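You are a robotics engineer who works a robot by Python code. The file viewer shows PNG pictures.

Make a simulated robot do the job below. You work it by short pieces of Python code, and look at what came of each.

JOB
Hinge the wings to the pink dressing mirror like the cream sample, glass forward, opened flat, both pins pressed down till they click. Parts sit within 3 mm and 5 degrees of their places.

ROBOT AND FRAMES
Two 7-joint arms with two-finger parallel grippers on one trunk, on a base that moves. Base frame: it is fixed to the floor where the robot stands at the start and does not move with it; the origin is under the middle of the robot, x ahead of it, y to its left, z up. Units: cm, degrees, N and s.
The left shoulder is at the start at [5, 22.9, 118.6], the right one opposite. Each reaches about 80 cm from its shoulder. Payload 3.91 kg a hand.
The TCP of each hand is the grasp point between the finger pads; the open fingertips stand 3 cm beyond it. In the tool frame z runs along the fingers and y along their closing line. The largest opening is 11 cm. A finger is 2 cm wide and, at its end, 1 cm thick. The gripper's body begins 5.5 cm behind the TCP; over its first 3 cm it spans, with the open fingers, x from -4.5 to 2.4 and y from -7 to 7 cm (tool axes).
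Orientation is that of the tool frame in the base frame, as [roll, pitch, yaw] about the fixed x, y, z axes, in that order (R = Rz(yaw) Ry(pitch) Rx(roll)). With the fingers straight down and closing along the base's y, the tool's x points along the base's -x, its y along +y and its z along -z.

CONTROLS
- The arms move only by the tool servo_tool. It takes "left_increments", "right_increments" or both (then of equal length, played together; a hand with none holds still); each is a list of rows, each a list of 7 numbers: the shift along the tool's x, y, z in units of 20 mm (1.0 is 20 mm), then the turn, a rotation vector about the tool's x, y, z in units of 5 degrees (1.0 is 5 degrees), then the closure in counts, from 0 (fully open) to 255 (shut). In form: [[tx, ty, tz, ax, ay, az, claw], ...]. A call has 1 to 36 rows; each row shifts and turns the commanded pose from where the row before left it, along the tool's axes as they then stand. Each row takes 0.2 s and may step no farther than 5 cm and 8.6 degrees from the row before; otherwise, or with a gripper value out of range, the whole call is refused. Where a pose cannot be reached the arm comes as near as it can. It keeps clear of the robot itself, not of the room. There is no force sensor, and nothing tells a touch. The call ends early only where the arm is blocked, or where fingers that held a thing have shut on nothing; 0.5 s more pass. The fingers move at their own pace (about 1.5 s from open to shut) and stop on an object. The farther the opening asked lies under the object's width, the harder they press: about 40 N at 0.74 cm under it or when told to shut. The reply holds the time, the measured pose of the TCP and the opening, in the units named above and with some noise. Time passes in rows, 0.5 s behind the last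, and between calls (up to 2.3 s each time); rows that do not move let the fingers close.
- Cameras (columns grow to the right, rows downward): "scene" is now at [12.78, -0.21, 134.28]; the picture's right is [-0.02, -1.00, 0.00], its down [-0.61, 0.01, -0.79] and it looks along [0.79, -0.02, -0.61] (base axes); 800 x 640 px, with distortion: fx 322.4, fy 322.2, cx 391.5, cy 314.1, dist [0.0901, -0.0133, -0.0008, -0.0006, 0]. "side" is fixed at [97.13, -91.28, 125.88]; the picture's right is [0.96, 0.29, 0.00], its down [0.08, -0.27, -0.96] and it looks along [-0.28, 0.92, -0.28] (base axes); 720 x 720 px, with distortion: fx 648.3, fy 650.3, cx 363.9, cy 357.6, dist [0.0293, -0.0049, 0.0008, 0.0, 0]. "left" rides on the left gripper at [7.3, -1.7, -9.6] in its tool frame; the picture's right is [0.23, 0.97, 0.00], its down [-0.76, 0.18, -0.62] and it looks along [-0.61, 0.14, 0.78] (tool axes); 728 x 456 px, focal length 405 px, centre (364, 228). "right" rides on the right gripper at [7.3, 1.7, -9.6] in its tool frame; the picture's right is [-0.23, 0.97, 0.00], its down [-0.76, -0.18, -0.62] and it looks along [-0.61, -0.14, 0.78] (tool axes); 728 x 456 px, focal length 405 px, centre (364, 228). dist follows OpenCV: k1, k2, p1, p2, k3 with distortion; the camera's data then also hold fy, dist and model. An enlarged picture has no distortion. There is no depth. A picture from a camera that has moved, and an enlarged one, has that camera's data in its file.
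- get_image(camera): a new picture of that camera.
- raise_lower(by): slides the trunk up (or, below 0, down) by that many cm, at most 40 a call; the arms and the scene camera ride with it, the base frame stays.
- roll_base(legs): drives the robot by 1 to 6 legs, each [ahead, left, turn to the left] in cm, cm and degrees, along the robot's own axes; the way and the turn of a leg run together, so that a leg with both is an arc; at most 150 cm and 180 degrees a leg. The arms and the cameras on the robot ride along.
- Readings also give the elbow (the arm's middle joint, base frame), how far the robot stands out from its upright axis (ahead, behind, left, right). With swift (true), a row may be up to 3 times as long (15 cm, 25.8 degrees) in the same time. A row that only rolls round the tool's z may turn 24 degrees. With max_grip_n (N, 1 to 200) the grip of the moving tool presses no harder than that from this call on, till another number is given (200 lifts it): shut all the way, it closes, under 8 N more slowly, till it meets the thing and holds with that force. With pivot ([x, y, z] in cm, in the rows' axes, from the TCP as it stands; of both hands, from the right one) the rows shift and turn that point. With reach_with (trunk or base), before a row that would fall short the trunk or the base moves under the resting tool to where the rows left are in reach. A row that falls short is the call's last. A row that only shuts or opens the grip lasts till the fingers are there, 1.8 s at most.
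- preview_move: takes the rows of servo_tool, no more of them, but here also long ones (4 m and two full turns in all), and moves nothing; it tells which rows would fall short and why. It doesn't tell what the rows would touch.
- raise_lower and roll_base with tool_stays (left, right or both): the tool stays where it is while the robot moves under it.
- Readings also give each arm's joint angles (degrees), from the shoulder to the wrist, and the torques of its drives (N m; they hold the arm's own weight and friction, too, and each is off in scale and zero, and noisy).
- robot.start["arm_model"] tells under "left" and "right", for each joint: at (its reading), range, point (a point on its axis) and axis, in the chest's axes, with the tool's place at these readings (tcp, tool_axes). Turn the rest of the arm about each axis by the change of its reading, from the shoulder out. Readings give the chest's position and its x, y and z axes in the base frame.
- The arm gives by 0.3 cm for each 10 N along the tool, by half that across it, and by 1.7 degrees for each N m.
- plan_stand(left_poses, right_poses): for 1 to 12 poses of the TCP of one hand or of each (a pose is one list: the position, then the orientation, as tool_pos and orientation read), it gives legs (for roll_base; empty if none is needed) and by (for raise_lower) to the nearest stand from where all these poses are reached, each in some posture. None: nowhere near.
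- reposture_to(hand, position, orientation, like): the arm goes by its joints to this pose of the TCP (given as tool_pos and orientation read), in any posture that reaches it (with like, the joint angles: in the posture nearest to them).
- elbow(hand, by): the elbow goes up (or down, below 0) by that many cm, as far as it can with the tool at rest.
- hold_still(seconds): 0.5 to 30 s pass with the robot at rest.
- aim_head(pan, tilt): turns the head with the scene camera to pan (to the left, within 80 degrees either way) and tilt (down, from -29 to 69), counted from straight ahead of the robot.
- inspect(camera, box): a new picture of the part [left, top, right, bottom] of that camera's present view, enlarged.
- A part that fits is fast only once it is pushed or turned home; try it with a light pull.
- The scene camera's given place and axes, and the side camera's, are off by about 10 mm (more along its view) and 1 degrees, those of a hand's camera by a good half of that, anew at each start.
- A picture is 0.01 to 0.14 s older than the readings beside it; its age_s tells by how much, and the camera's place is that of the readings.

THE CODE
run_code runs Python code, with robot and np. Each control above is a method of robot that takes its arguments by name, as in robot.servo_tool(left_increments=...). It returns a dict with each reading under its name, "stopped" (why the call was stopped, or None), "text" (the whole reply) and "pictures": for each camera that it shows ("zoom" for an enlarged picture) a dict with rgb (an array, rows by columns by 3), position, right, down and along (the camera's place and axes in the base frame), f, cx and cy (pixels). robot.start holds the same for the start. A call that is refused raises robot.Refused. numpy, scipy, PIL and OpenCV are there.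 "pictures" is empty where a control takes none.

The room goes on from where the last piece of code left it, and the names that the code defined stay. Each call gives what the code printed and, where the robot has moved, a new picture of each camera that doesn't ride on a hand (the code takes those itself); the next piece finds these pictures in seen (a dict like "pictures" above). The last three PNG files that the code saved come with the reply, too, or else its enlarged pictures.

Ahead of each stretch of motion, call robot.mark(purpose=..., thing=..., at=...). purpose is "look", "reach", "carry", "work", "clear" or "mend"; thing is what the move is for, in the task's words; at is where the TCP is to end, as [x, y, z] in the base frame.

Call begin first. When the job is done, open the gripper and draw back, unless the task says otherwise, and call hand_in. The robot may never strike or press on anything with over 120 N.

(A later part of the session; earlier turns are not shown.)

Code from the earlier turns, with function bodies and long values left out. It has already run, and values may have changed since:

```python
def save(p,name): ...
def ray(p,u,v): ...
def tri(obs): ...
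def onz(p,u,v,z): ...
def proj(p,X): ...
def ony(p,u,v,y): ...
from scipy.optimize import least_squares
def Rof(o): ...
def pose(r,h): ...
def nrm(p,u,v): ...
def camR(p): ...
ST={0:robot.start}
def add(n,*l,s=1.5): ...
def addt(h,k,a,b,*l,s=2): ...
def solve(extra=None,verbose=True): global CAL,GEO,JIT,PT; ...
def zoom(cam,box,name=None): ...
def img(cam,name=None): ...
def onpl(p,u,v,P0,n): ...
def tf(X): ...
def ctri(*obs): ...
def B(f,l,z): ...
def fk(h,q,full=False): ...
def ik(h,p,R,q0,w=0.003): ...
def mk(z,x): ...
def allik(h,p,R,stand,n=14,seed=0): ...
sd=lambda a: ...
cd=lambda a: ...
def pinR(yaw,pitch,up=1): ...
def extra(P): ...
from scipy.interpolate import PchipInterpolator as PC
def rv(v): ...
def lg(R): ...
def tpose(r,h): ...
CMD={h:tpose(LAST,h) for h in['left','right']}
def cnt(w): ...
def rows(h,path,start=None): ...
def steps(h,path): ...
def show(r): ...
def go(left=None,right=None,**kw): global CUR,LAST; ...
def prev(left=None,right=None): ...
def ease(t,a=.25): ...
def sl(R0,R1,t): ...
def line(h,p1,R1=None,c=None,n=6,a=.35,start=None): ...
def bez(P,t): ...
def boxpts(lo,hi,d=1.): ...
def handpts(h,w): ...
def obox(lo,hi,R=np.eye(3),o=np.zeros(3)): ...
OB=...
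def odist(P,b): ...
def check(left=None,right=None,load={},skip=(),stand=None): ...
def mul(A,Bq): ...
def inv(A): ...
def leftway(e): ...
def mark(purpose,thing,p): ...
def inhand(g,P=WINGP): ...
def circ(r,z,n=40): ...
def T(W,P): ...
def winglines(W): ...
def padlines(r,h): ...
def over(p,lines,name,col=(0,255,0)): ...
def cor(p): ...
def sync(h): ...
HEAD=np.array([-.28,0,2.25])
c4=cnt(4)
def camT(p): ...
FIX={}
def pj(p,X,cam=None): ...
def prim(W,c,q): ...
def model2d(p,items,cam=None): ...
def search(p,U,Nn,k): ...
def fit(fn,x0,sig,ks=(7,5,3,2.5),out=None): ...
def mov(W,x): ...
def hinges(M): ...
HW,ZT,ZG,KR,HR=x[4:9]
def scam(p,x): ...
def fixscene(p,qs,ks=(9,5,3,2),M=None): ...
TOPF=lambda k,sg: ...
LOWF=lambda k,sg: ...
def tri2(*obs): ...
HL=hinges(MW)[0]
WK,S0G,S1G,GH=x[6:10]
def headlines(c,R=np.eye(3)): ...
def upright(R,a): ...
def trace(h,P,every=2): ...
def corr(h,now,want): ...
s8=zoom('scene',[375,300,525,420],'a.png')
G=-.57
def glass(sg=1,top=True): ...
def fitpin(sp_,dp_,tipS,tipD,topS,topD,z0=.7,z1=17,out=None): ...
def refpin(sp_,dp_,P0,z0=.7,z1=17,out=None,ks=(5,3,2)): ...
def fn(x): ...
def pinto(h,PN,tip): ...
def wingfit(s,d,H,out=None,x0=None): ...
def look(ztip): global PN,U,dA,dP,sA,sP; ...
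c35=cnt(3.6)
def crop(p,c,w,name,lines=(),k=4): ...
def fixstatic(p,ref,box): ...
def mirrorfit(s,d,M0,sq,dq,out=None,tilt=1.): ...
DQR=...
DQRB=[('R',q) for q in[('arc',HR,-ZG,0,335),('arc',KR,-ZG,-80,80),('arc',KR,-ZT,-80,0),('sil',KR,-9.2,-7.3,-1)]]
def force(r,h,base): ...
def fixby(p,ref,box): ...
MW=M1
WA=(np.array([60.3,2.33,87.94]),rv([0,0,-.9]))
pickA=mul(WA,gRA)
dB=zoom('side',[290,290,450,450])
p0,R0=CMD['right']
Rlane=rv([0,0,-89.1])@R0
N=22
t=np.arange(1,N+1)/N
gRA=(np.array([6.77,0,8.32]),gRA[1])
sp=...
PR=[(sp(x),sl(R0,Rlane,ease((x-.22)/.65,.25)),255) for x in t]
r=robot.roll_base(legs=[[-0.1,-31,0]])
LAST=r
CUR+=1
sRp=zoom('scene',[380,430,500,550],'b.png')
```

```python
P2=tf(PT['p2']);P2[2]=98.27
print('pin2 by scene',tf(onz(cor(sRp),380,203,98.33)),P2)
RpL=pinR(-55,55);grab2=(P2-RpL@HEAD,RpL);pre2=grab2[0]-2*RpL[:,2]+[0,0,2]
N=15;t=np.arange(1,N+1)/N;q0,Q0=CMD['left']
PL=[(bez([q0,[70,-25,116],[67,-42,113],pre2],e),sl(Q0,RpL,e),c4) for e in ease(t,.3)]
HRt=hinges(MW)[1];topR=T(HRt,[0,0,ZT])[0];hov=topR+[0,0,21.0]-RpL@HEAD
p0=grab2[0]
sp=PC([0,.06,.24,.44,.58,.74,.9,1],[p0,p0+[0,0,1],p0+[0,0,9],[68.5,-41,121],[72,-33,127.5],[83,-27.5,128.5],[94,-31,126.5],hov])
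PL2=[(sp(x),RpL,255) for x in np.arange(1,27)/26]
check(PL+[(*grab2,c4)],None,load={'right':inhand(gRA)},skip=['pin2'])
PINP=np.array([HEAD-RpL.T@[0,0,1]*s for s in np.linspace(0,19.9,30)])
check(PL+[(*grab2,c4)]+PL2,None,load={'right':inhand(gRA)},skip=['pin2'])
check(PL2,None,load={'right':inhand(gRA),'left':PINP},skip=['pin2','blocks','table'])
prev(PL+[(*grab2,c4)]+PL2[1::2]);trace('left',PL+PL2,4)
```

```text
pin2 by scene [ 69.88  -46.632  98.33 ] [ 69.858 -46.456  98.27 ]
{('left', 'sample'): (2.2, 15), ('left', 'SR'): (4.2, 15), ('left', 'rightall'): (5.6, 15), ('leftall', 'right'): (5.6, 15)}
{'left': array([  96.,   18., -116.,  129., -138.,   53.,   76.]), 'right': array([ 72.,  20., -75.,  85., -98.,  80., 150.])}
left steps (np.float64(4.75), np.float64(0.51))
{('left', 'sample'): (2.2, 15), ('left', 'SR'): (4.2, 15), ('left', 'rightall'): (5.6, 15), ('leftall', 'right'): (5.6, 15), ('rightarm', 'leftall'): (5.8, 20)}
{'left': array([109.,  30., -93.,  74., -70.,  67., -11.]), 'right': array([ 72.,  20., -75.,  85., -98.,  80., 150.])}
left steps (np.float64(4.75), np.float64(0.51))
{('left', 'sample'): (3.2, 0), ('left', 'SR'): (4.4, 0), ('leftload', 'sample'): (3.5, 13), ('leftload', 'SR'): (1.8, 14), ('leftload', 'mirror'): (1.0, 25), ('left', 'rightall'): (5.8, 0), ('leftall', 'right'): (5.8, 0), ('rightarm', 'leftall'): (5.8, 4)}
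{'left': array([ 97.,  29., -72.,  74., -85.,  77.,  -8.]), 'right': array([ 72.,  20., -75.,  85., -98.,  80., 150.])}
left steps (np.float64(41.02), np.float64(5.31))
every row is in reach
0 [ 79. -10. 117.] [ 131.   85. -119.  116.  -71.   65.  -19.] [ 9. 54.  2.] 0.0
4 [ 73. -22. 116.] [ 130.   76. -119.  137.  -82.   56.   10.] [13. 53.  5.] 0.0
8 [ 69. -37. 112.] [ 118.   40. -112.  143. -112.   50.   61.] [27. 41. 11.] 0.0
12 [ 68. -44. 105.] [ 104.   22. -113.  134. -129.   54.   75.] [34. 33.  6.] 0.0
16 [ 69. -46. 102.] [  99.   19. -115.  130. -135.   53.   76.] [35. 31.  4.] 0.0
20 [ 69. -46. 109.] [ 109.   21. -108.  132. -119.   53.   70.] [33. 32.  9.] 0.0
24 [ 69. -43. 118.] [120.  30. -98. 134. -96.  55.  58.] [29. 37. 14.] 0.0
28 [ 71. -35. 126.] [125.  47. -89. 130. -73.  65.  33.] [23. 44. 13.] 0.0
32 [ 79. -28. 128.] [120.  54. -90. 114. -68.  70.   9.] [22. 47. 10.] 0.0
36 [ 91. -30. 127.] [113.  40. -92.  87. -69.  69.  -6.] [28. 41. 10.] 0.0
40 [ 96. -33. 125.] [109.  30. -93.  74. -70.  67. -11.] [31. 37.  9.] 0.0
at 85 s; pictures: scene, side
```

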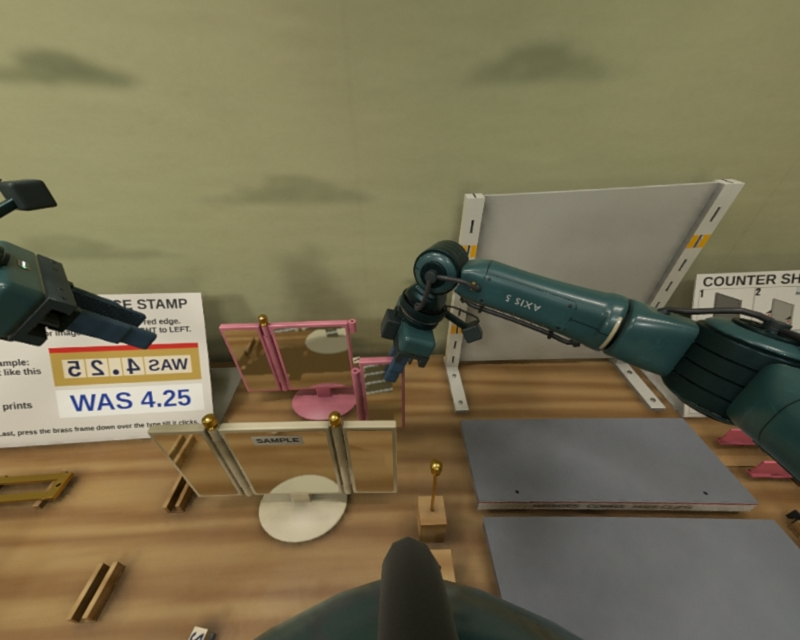

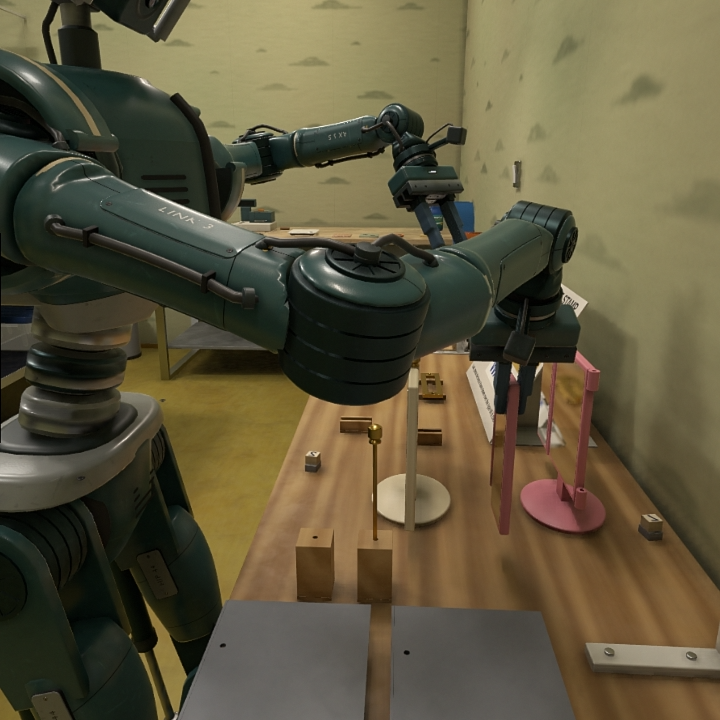

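```python
P2=np.array([69.87,-46.55,98.27]);RpL=pinR(-62,55);grab2=(P2-RpL@HEAD,RpL);pre2=grab2[0]-2*RpL[:,2]+[0,0,2]
N=16;t=np.arange(1,N+1)/N
PL=[(bez([q0,[77,-25,116],[71,-44,113],pre2],e),sl(Q0,RpL,min(1,1.5*e)),c35) for e in ease(t,.3)]
check(PL+[(*grab2,c35)],None,load={'right':inhand(gRA)},skip=['pin2'])
mark('reach','pin',grab2[0])
r=go(left=PL)
l6=zoom('left',[250,100,450,225]);e6=zoom('side',[315,360,435,480])
over(l6,headlines(P2)+padlines(LAST,'left'),'a.png');over(e6,headlines(P2)+padlines(LAST,'left'),'b.png')
```

```text
{('left', 'sample'): (2.1, 16), ('left', 'SR'): (3.8, 16), ('left', 'rightall'): (4.4, 9), ('leftall', 'right'): (4.4, 9)}
{'left': array([  96.,   21., -116.,  128., -135.,   47.,   66.]), 'right': array([ 72.,  20., -75.,  85., -98.,  80., 150.])}
left steps (np.float64(4.42), np.float64(1.65))
left [ 68.804 -44.689 104.02 ] err [-0.03  -0.089  0.108] [-0.38   0.075  0.127] w 3.55 
   q [103.6, 22.1, -115.4, 131.7, -128.8, 46.2, 66.4] tq [16.47, -0.1, 4.76, 0.1, -0.37, -0.13, -0.03]
right [ 85.748 -41.495 101.77 ] err [ 0.193  0.23  -0.07 ] [-0.1    0.094 -0.066] w 1.11 
   q [72.0, 20.2, -74.8, 84.5, -97.7, 79.8, 149.7] tq [11.48, 0.55, 6.23, 1.25, 0.1, -0.19, -0.02]
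chest [ 36.2   -40.816 125.37 ] t 88.7 stopped None
["left joints allow a turn about the tool's z of: [290.0, -180.0]"]
at 89 s; pictures: scene, side, a.png, b.png
```

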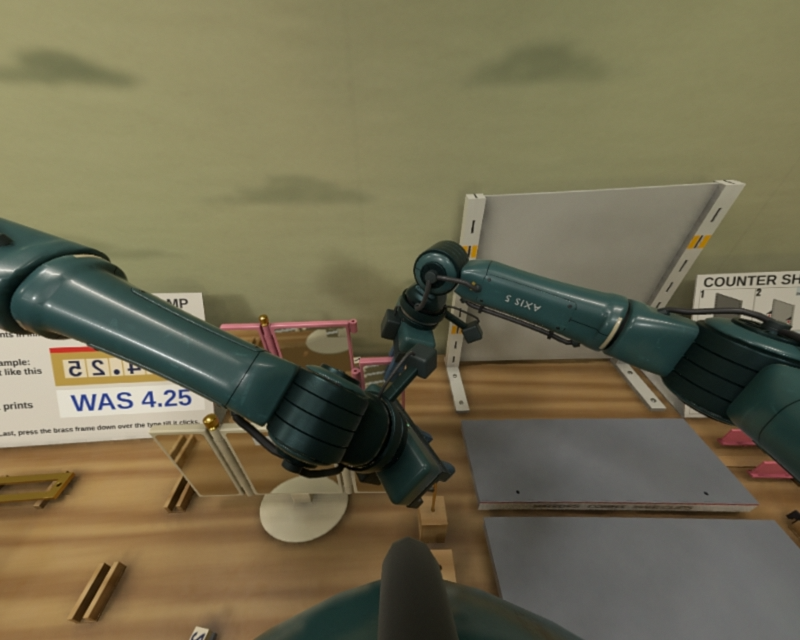

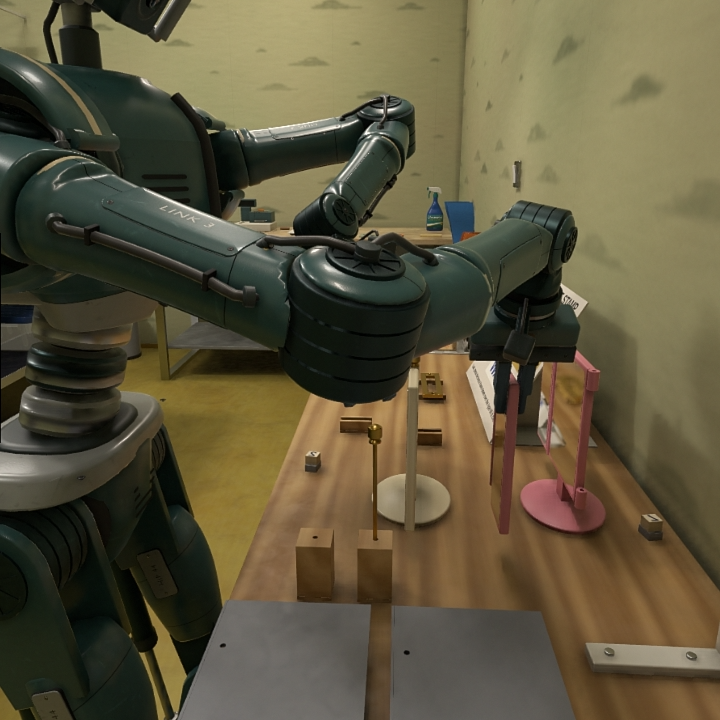

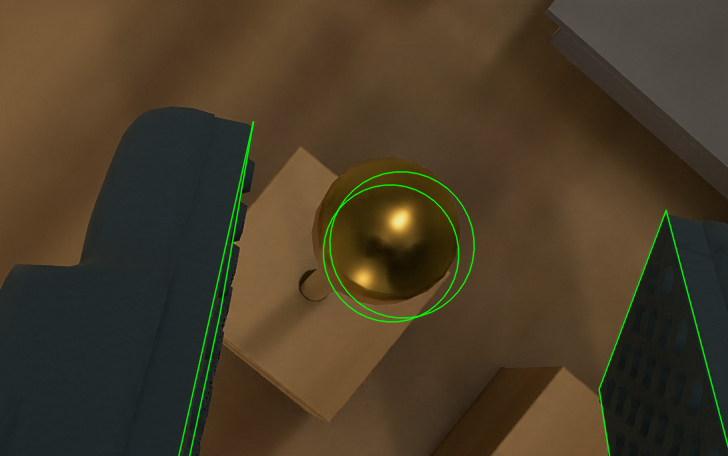

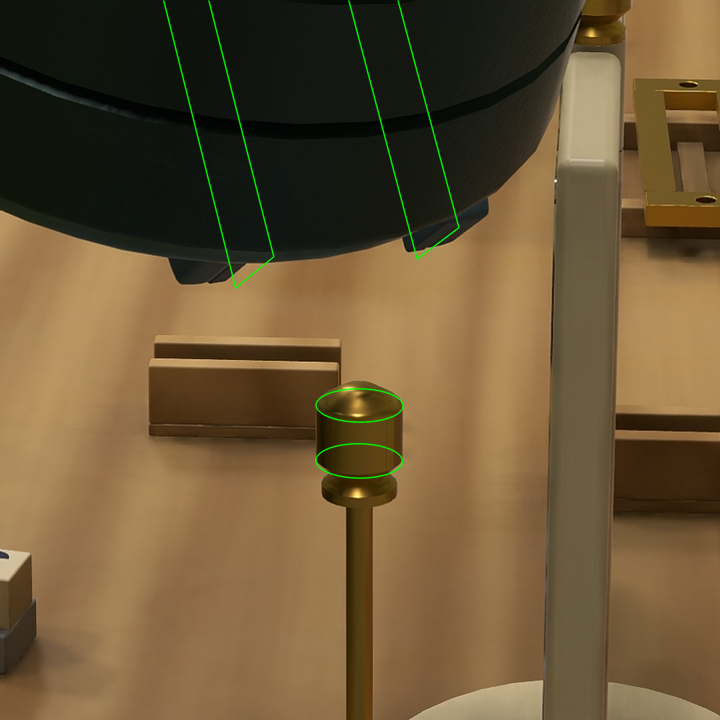

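```python
P2=tf(onz(cor(l6),386,232,98.2));print(P2)
sync('left');grab2=(P2-RpL@HEAD,RpL)
PL=line('left',*grab2,n=5);PL.append((*PL[-1][:2],255))
r=go(left=PL)
l7=zoom('left',[250,100,450,225],'a.png');e7=zoom('side',[285,380,465,560],'b.png')
```

```text
[ 70.08  -46.634  98.2  ]
left [ 69.593 -45.602 100.11 ] err [ 0.011  0.095 -0.094] [0.215 0.022 0.157] w 1.47 
   q [97.8, 19.1, -118.3, 126.7, -135.4, 45.5, 67.6] tq [15.66, 0.29, 4.4, 0.81, -0.48, -0.08, 0.0]
right [ 85.75  -41.486 101.78 ] err [ 0.195  0.239 -0.06 ] [-0.1 -0.  -0.1] w 1.11 
   q [71.9, 20.2, -74.9, 84.5, -97.7, 79.7, 149.7] tq [11.67, 0.55, 6.1, 1.66, 0.14, -0.22, 0.05]
chest [ 36.067 -40.731 125.66 ] t 90.8 stopped None
["left joints allow a turn about the tool's z of: [290.0, -180.0]"]
at 91 s; pictures: scene, side, a.png, b.png
```

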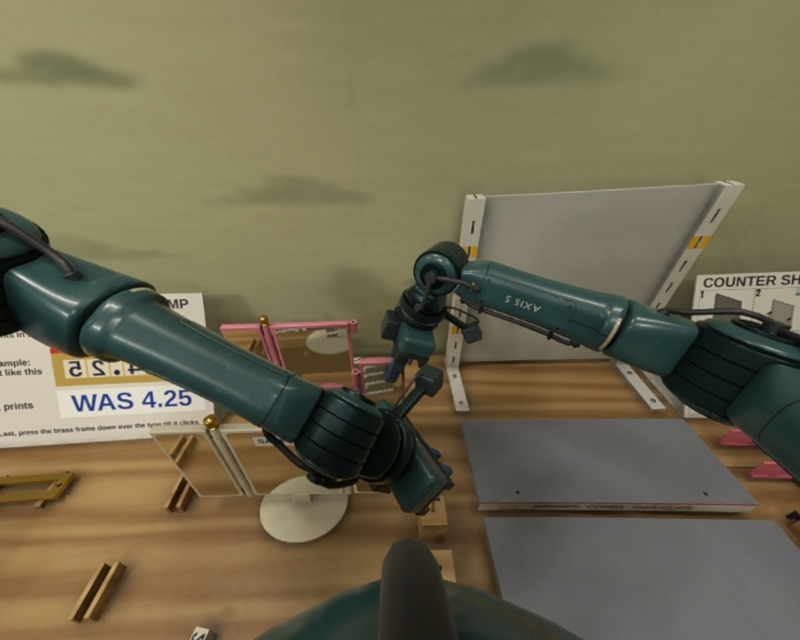

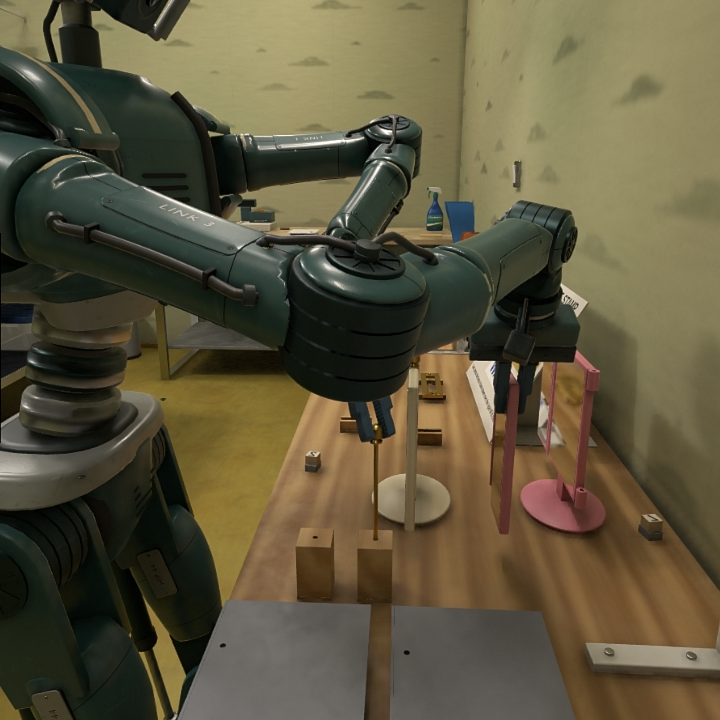

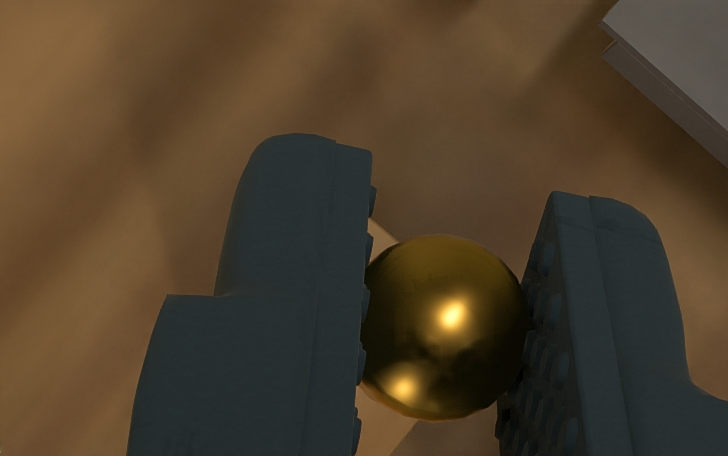

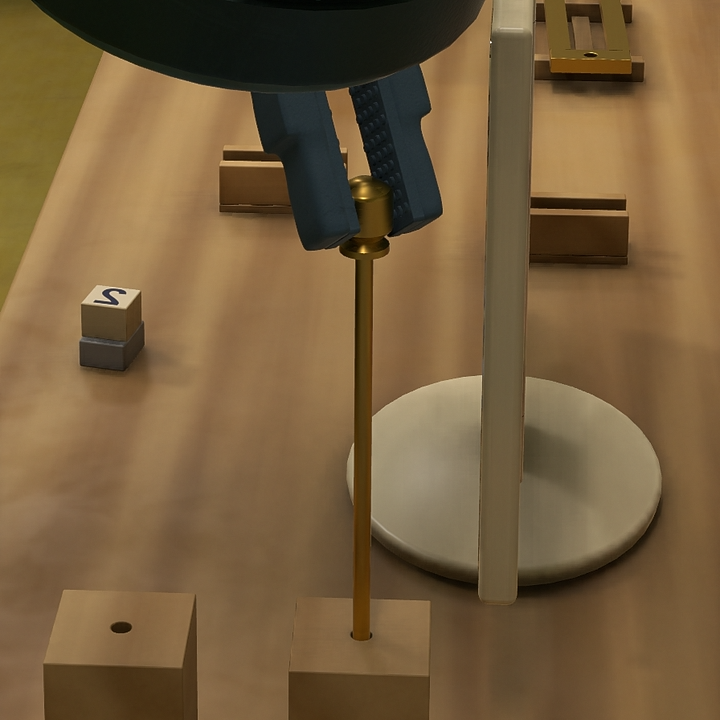

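```python
sync('left');p0,R0=CMD['left']
ax=np.array([0,.2,13.2]);ax/=np.linalg.norm(ax);at=R0.T@ax;at[1]=0;at/=np.linalg.norm(at)
Ri=upright(pinR(-55,55),at);hov=topR+[0,0,21.0]-Ri@HEAD
sp=PC([0,.06,.24,.44,.58,.74,.9,1],[p0,p0+ax*1,p0+ax*9,[68.7,-41.5,122],[72,-33,128.8],[83,-27.5,129.2],[94,-31,126.5],hov])
PL=[(sp(x),sl(R0,Ri,ease((x-.4)/.55,.3)),255) for x in np.arange(1,28)/27]
PINP=np.array([HEAD-at*s for s in np.linspace(0,19.9,30)])
check(PL,None,load={'right':inhand(gRA),'left':PINP},skip=['pin2','blocks','table'])
assert steps('left',PL)[0]<5
mark('carry','pin',hov)
r=go(left=PL);del OB['pin2']
sA=zoom('scene',[260,295,420,423],'a.png');sP=zoom('scene',[260,195,435,335],'b.png');dP=zoom('side',[505,205,690,390],'c.png');dF=zoom('side',[480,325,675,520])
```

```text
{('left', 'sample'): (2.3, 0), ('left', 'SR'): (3.8, 0), ('leftload', 'sample'): (3.7, 12), ('leftload', 'SR'): (2.8, 15), ('leftload', 'mirror'): (1.0, 26), ('left', 'rightall'): (5.2, 3), ('leftall', 'right'): (5.2, 3), ('rightarm', 'leftall'): (5.2, 4)}
{'left': array([111.,  29., -97.,  73., -67.,  65., -12.]), 'right': array([ 72.,  20., -75.,  84., -98.,  80., 149.])}
left steps (np.float64(3.53), np.float64(0.66))
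left [ 96.376 -32.915 125.02 ] err [-0.053 -0.174  0.18 ] [ 0.006 -0.298 -0.132] w 1.47 
   q [112.4, 28.9, -98.5, 72.6, -65.4, 64.7, -12.1] tq [23.08, -0.25, 5.25, -1.2, 0.02, -0.74, 0.05]
right [ 85.75  -41.486 101.78 ] err [ 0.195  0.239 -0.06 ] [-0.1    0.094 -0.066] w 1.11 
   q [72.1, 20.2, -74.8, 84.6, -97.6, 79.9, 149.8] tq [11.24, 0.77, 6.58, 1.32, 0.14, -0.17, 0.1]
chest [ 36.227 -40.709 125.32 ] t 96.7 stopped None
["left joints allow a turn about the tool's z of: [160.0, -210.0]"]
at 97 s; pictures: scene, side, a.png, b.png, c.png
```

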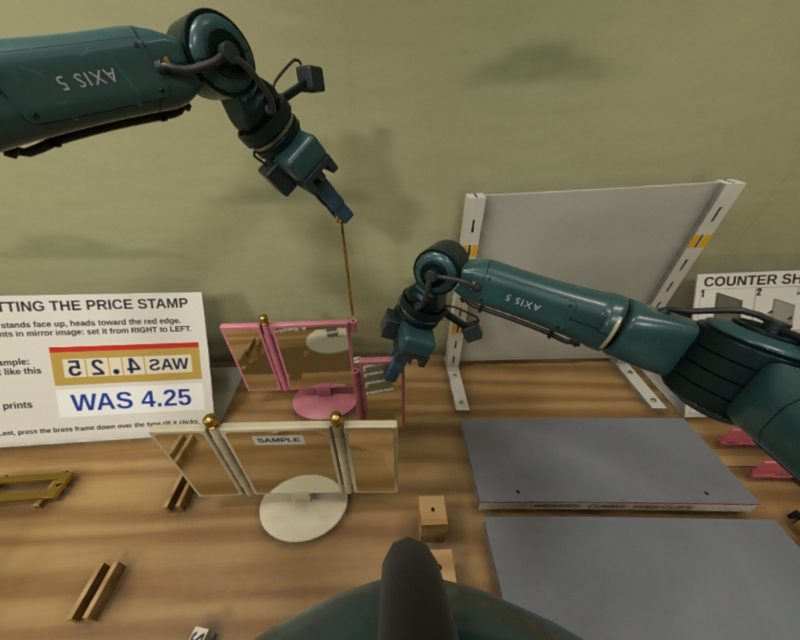

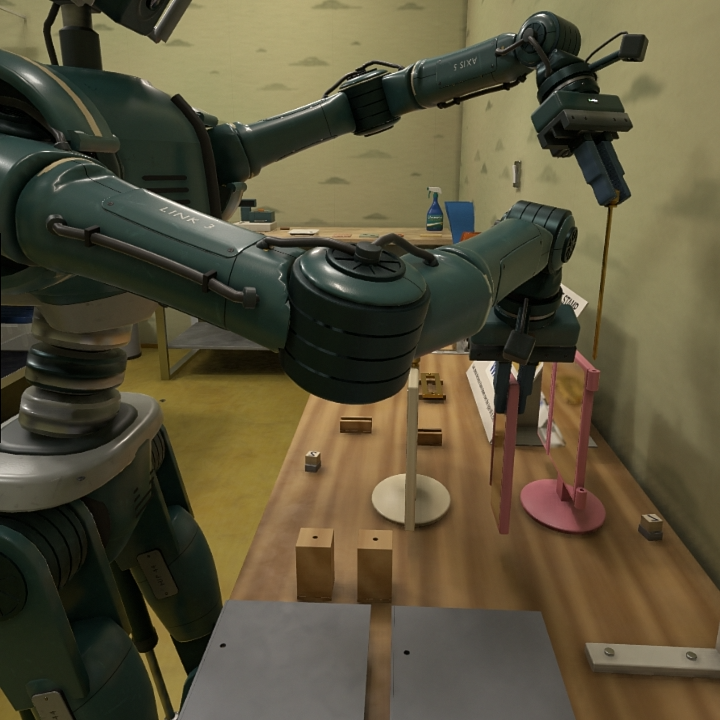

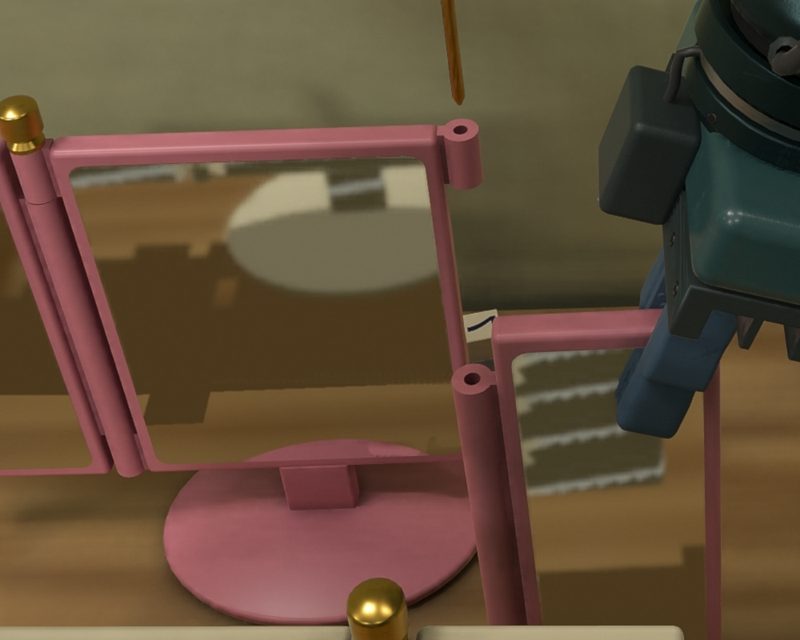

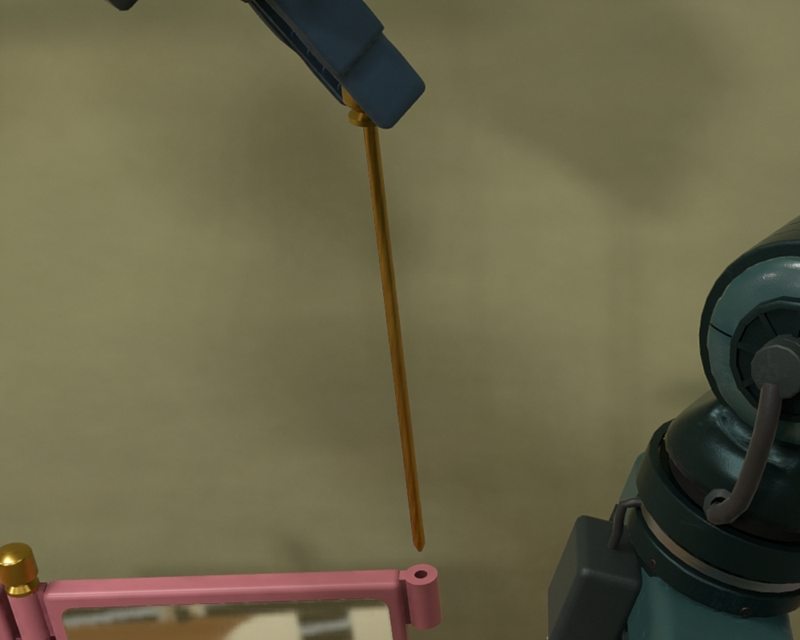

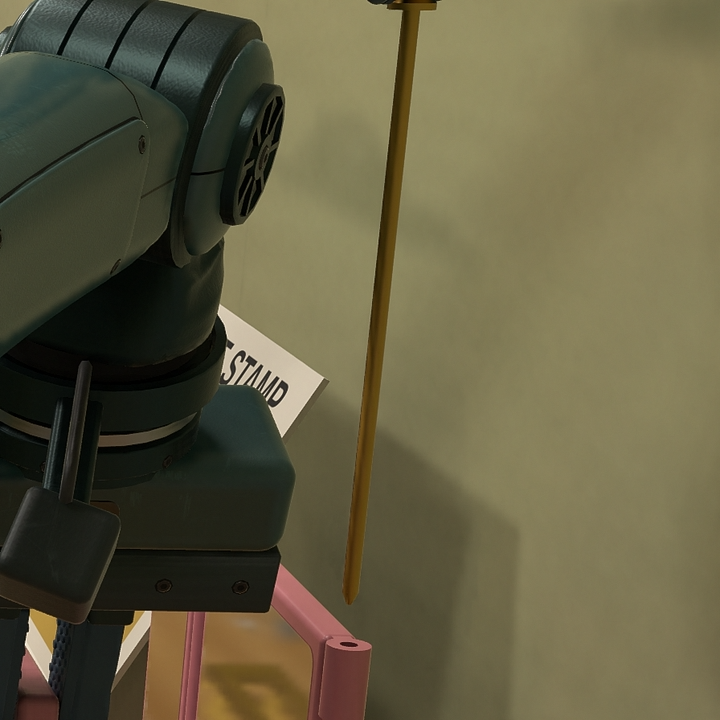

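```python
M0=mul(HL,(np.array([0,-HW,0]),np.eye(3)))
def mglass(w,hh): return [('l',[G,-w,-8],[G,-w,8]),('l',[G,w,-8],[G,w,8]),('l',[G,-6,-hh],[G,6,-hh]),('l',[G,-6,hh],[G,6,hh])]
x=fit(lambda x:[(s8,[(M0,q) for q in mglass(*x)],None)],[6.88,8.81],np.array([.3,.3]),ks=(5,3,2));print(x);MGW,MGH=x
def fixR(p,M=None,more=[],out=None):
    M=M or MW;a,b=hinges(M)
    it=[(b,('arc',KR,ZG,-50,70)),(b,('sil',KR,7.3,9.2,1)),(b,('arc',KR,ZT,60,150)),(a,('arc',KR,-ZT,-60,60))]+[(M,q) for q in mglass(MGW,MGH)]+[(b,q) for q in more]
    x=fit(lambda x:[(p,it,scam(p,x))],[0,0,0],np.array([.2,.2,.1]),ks=(7,5,3,2),out=out);FIX[p['cam'],p['st']]=FIX.get((p['cam'],p['st']),0)+x;print('scene fix',FIX[p['cam'],p['st']])
def prefix(p,X,uv):
    FIX[p['cam'],p['st']]=np.zeros(3);FIX[p['cam'],p['st']]=least_squares(lambda x:np.r_[pj(p,X,scam(p,x))[0]-uv,100*x[2]],[0,0,0]).x
prefix(sA,topR,[460.5,130]);fixR(sA,more=[('arc',HR,ZT,0,335)],out=['a.png']);sRef=sA
x=fit(lambda x:[(dF,[(hinges(mov(MW,x))[1],q) for k,q in DQR+DQRB],None)],[0]*6,np.array([.1,.003,.1,.01,.1,.01]));print('side check',x)
PN=fitpin(sP,dP,(420,551),(349.5,604),(372,135),(411,15));print('pin',PN[0]-topR,np.degrees(PN[1][:2,2]))
```

```text
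fit med 0.32 n 51 of 66 sd [0.013 0.018]
[6.911 8.77 ]
fit med 0.4 n 118 of 134 sd [0.017 0.011 0.069]
scene fix [-0.027 -0.139 -0.021]
fit med 0.25 n 117 of 123 sd [0.008 0.006 0.007 0.02  0.047 0.02 ]
side check [-0.    -0.    -0.001 -0.     0.014 -0.   ]
tip [ 96.865 -33.734 103.192] [0.012, 0.012]
fit med 0.24 n 100 of 101 sd [0.016 0.017 0.1   0.084 0.005]
r 0.23913325328111978
pin [-0.19  -0.14   1.373] [0.041 0.084]
at 97 s; pictures: a.png
```

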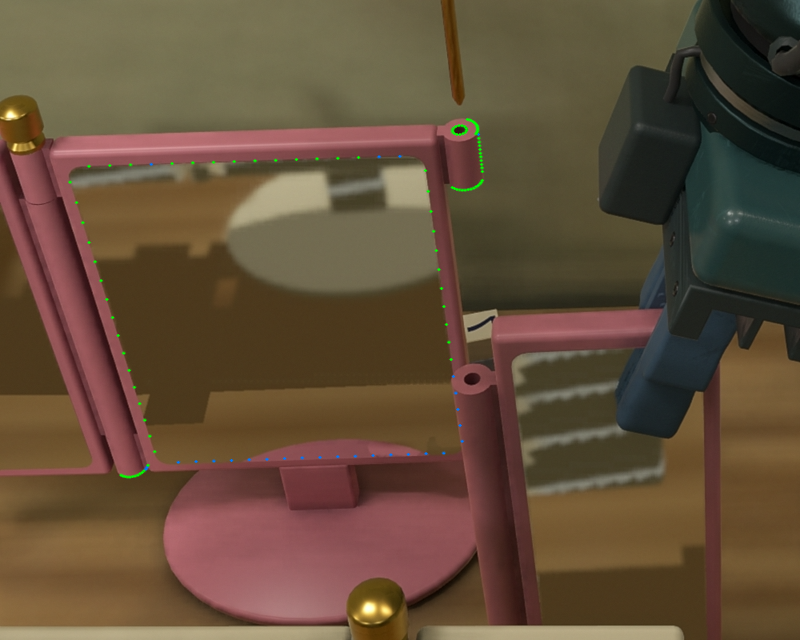

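```python
BASEL=np.array(LAST['left_joint torques'])
p,R=CMD['left'];d=topR-PN[0]
PL=[(p+d*[f,f,0]+[0,0,z],R,255) for f,z in[(.6,-.3),(1,-.75),(1,-1.1),(1,-1.4),(1,-1.62)]]
r=go(left=PL);print(force(r,'left',BASEL))
sA=zoom('scene',[260,295,420,423],'a.png');sP=zoom('scene',[260,195,435,335]);dP=zoom('side',[505,205,690,390]);dH=zoom('side',[555,335,635,415],'b.png')
x=fit(lambda x:[(s8,[(M0,q) for q in [('l',[G,-x[0],-8],[G,-x[0],8]),('l',[G,x[1],-8],[G,x[1],8]),('l',[G,-6,-x[2]],[G,6,-x[2]]),('l',[G,-6,x[3]],[G,6,x[3]])]],None)],[6.9,6.9,8.81,8.81],np.array([.3]*4),ks=(5,3,2));print(x);MG=x
def mglass(*a): return [('l',[G,-MG[0],-8],[G,-MG[0],8]),('l',[G,MG[1],-8],[G,MG[1],8]),('l',[G,-6,-MG[2]],[G,6,-MG[2]]),('l',[G,-6,MG[3]],[G,6,MG[3]])]
prefix(sA,topR,[460.5,130]);fixR(sA)
PN=refpin(sP,dP,(topR,np.eye(3)),1,16.5);print('pin',PN[0]-topR,np.degrees(PN[1][:2,2]))
```

```text
left [ 96.666 -32.669 123.43 ] err [ 0.047 -0.068  0.21 ] [-0.006 -0.105 -0.244] w 1.47 
   q [110.9, 29.4, -98.9, 73.3, -66.3, 63.2, -12.4] tq [22.2, -1.24, 5.61, -1.6, 0.29, -0.56, -0.03]
right [ 85.75  -41.486 101.78 ] err [ 0.195  0.239 -0.06 ] [-0.1    0.094 -0.066] w 1.11 
   q [72.1, 20.2, -74.8, 84.6, -97.6, 79.9, 149.8] tq [11.41, 0.63, 6.44, 1.81, 0.16, -0.21, 0.0]
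chest [ 36.225 -40.719 125.32 ] t 98.0 stopped None
["left joints allow a turn about the tool's z of: [160.0, -210.0]"]
[-0.867 -0.521 -0.362]
fit med 0.24 n 65 of 68 sd [0.014 0.02  0.022 0.018]
[6.922 6.884 8.912 8.771]
fit med 0.3 n 115 of 120 sd [0.02  0.011 0.073]
scene fix [-0.033 -0.127 -0.004]
fit med 0.25 n 101 of 101 sd [0.016 0.017 0.093 0.097 0.005]
r 0.23971492705395758
pin [0.077 0.071 0.   ] [0.003 0.086]
at 98 s; pictures: scene, side, a.png, b.png
```

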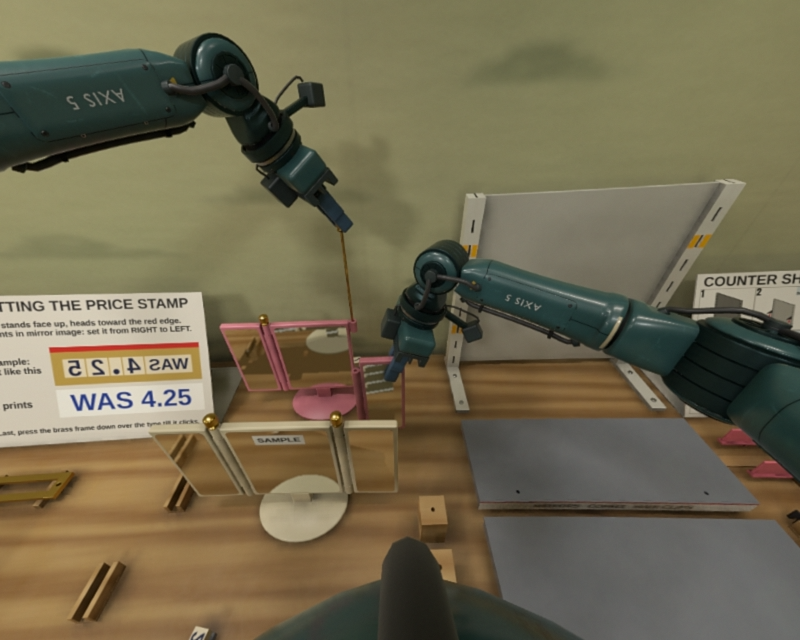

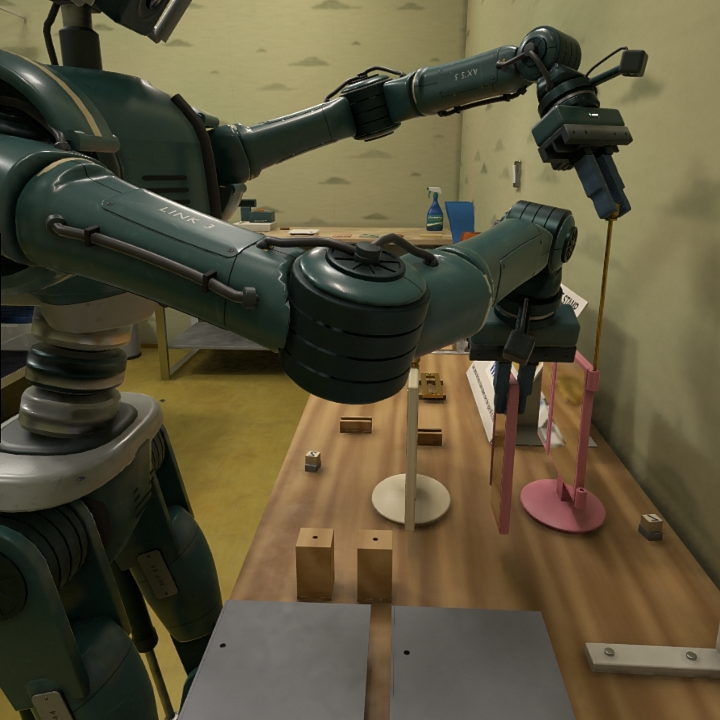

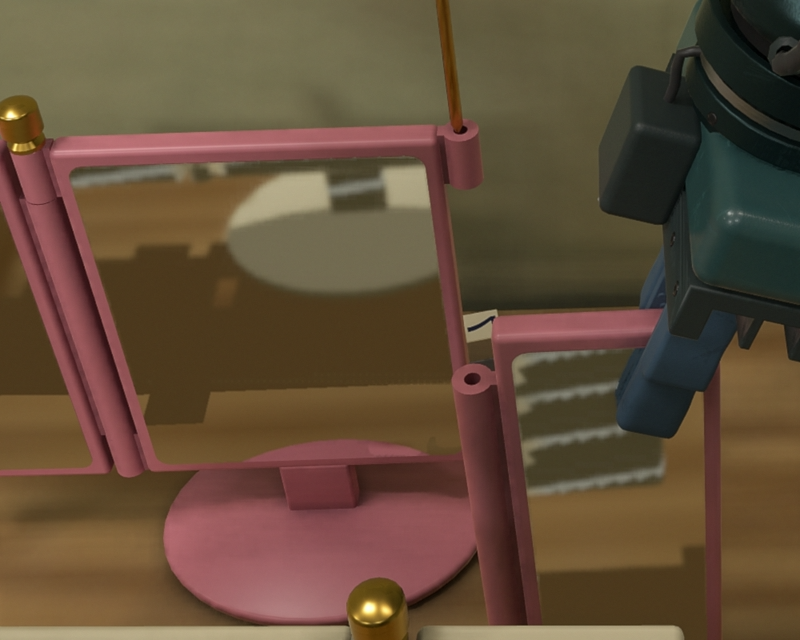

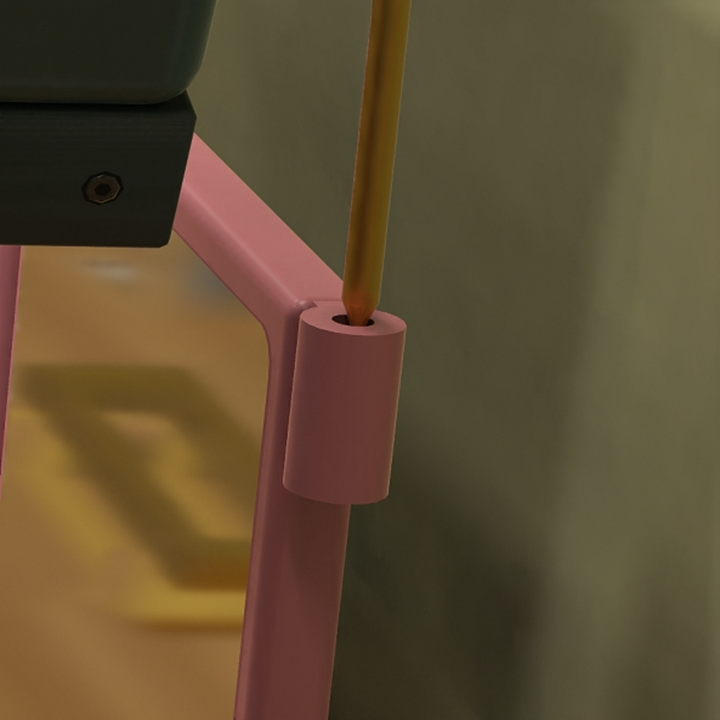

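```python
sync('right')
preWR=(HRt[0]+[-2.05,-.2,0],HRt[1]@rv([0,0,-90]));preR=mul(preWR,gRA)
p,R=CMD['left']
PL=line('left',p+[-.05,-.05,-1.0],n=4);PL+= [PL[-1]]*5
PR=line('right',*preR,n=9,a=.45)
check(PL,PR,load={'right':inhand(gRA)})
mark('carry','wing',preR[0]+[2.05,.2,0])
r=go(PL,PR);print(force(r,'left',BASEL))
sA=zoom('scene',[260,295,420,423],'a.png');dA=zoom('side',[510,360,700,550],'b.png');hA=img('right','c.png')
```

```text
{('right', 'mirror'): (4.1, 7), ('rightload', 'table'): (4.7, 7), ('rightload', 'mirror'): (0.6, 8)}
{'left': array([110.,  30., -99.,  75., -67.,  62., -12.]), 'right': array([ 76.,   6., -74.,  50., -95.,  79., 129.])}
left steps (np.float64(0.36), np.float64(0.0))
right steps (np.float64(1.89), np.float64(0.08))
left [ 96.51  -32.876 122.52 ] err [-0.06  -0.226  0.3  ] [-0.006 -0.105 -0.244] w 1.47 
   q [110.2, 29.8, -99.2, 74.4, -66.9, 62.1, -12.0] tq [23.0, -0.87, 5.38, -0.85, 0.03, -0.54, 0.09]
right [ 94.91  -40.487 100.67 ] err [-0.076  0.066  0.045] [ 0.014 -0.226 -0.329] w 1.11 
   q [75.6, 6.3, -73.6, 50.8, -95.1, 78.7, 130.1] tq [12.38, 0.51, 5.06, 2.07, 0.15, -0.07, 0.06]
chest [ 36.222 -40.729 125.32 ] t 100.4 stopped None
["left joints allow a turn about the tool's z of: [160.0, -210.0]", "right joints allow a turn about the tool's z of: [40.0, -300.0]"]
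[-0.951  0.118 -0.113]
at 100 s; pictures: scene, side, a.png, b.png, c.png
```

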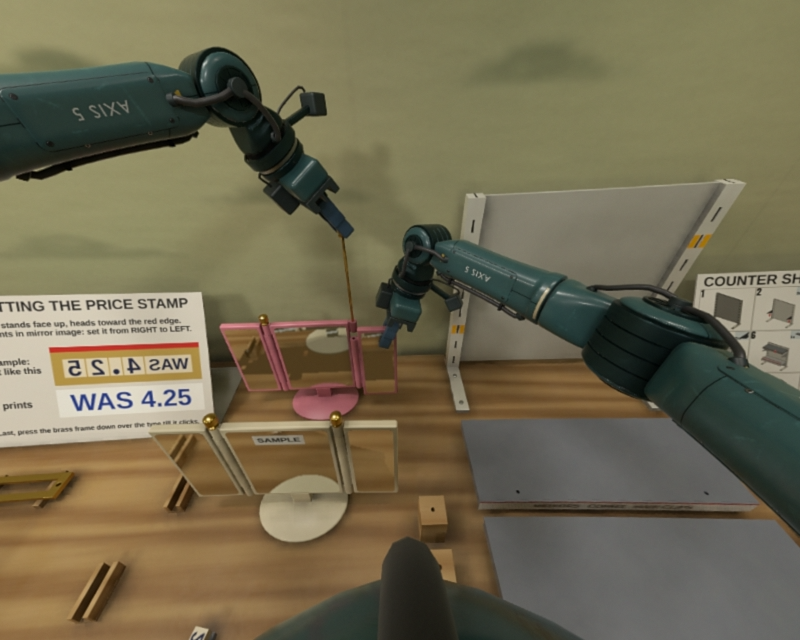

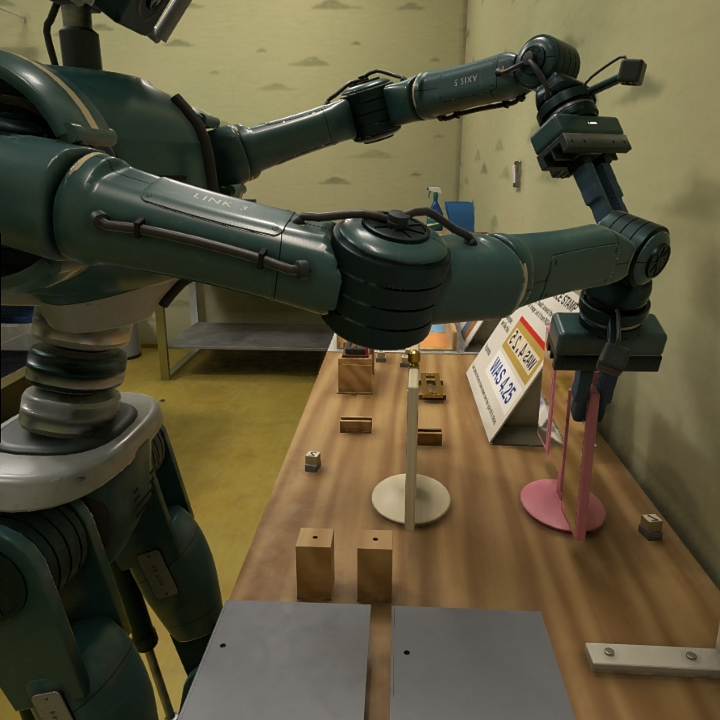

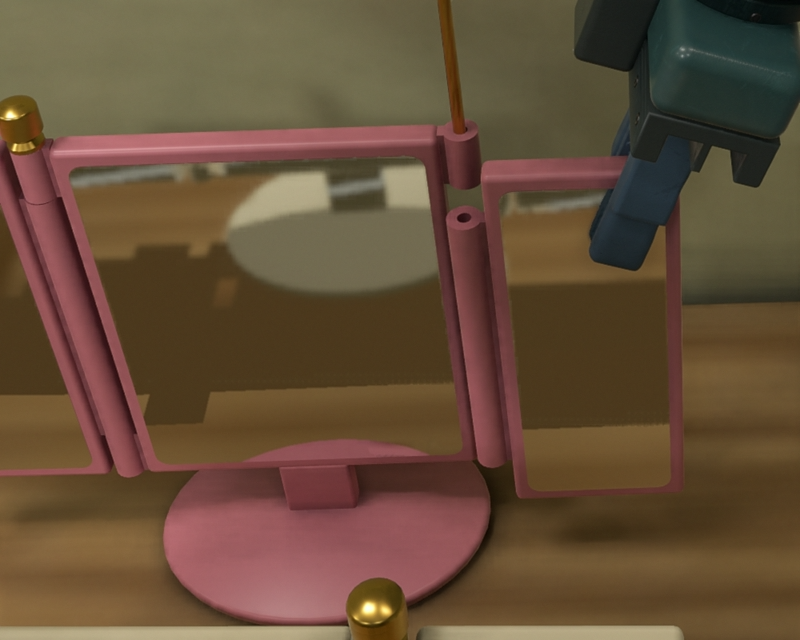

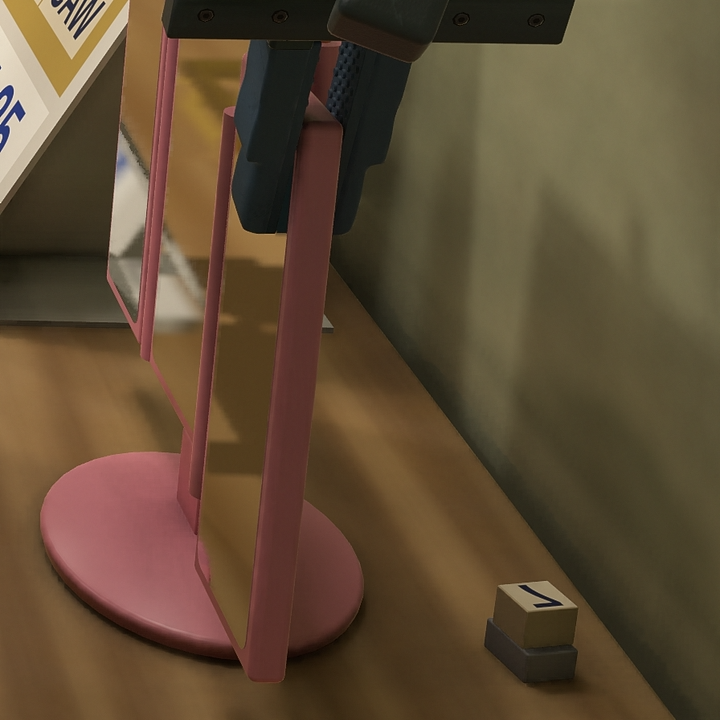

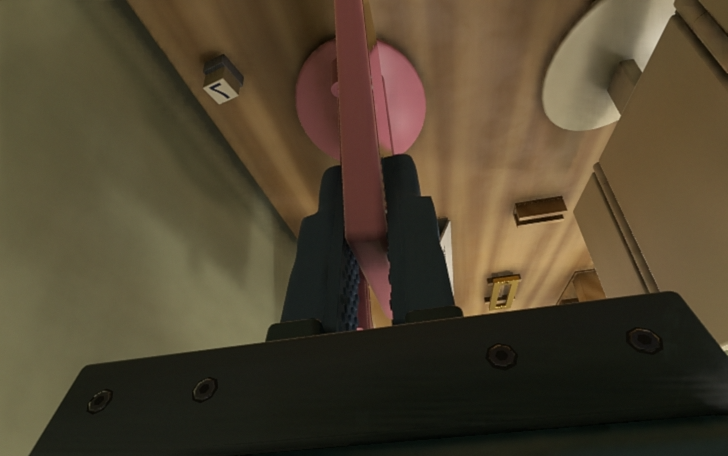

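```python
def fixR(p,M=None,more=[],out=None):
    M=M or MW;a,b=hinges(M);prefix(p,T(b,[0,0,ZT])[0],[460.5,130])
    it=[(b,('arc',KR,ZG,-50,70)),(b,('sil',KR,7.3,9.2,1)),(b,('arc',KR,ZT,-40,140)),(a,('arc',KR,-ZT,-60,40))]+[(M,q) for q in mglass()]+[(b,q) for q in more]
    x=fit(lambda x:[(p,it,scam(p,x))],[0,0,0],np.array([.2,.2,.1]),ks=(5,3,2),out=out);FIX[p['cam'],p['st']]+=x;print('scene fix',FIX[p['cam'],p['st']])
def wingR(s,d,H,x0,hole=True,out=None):
    def fn(x):
        W=mov(H,x)
        return [(d,[(W,q) for q in[('sil',KR,-6.7,6.7,-1),('arc',KR,-WK,-88,-55,6),('l',[G,-S0G,-8],[G,-S0G,3]),('l',[G,-S1G,-8],[G,-S1G,4]),('l',[G,-2.2,-GH],[G,-7,-GH])]+([('arc',KR,WK,-140,-100,6)] if hole else [])],None),
            (s,[(W,q) for q in glass(-1)+([('arc',HR,WK,0,335),('arc',KR,WK,-90,50),('arc',KR,-WK,-40,60)] if hole else [])],None)]
    x=fit(fn,x0,np.array([.2,.2,.2 if hole else .04,.5,.5,.5]),ks=(6,5,4,3,2),out=out);U=mov(H,x)
    print('wing',U[0]-H[0],lg(U[1]@H[1].T),'top',(T(U,[0,0,7])-T(H,[0,0,7]))[0,:2],'bot',(T(U,[0,0,-7])-T(H,[0,0,-7]))[0,:2]);return U
fixR(sA,out=['c.png'])
U=wingR(sA,dA,HRt,[-2.12,-.13,0,0,0,0],out=['a.png','b.png'])
```

```text
fit med 0.27 n 117 of 120 sd [0.016 0.011 0.062]
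scene fix [-0.021 -0.136 -0.024]
fit med 0.33 n 176 of 196 sd [0.013 0.01  0.014 0.102 0.068 0.142]
wing [-2.271 -0.145 -0.019] [-0.117  0.1   -0.392] top [-2.259 -0.131] bot [-2.283 -0.159]
at 100 s; pictures: c.png, a.png, b.png
```

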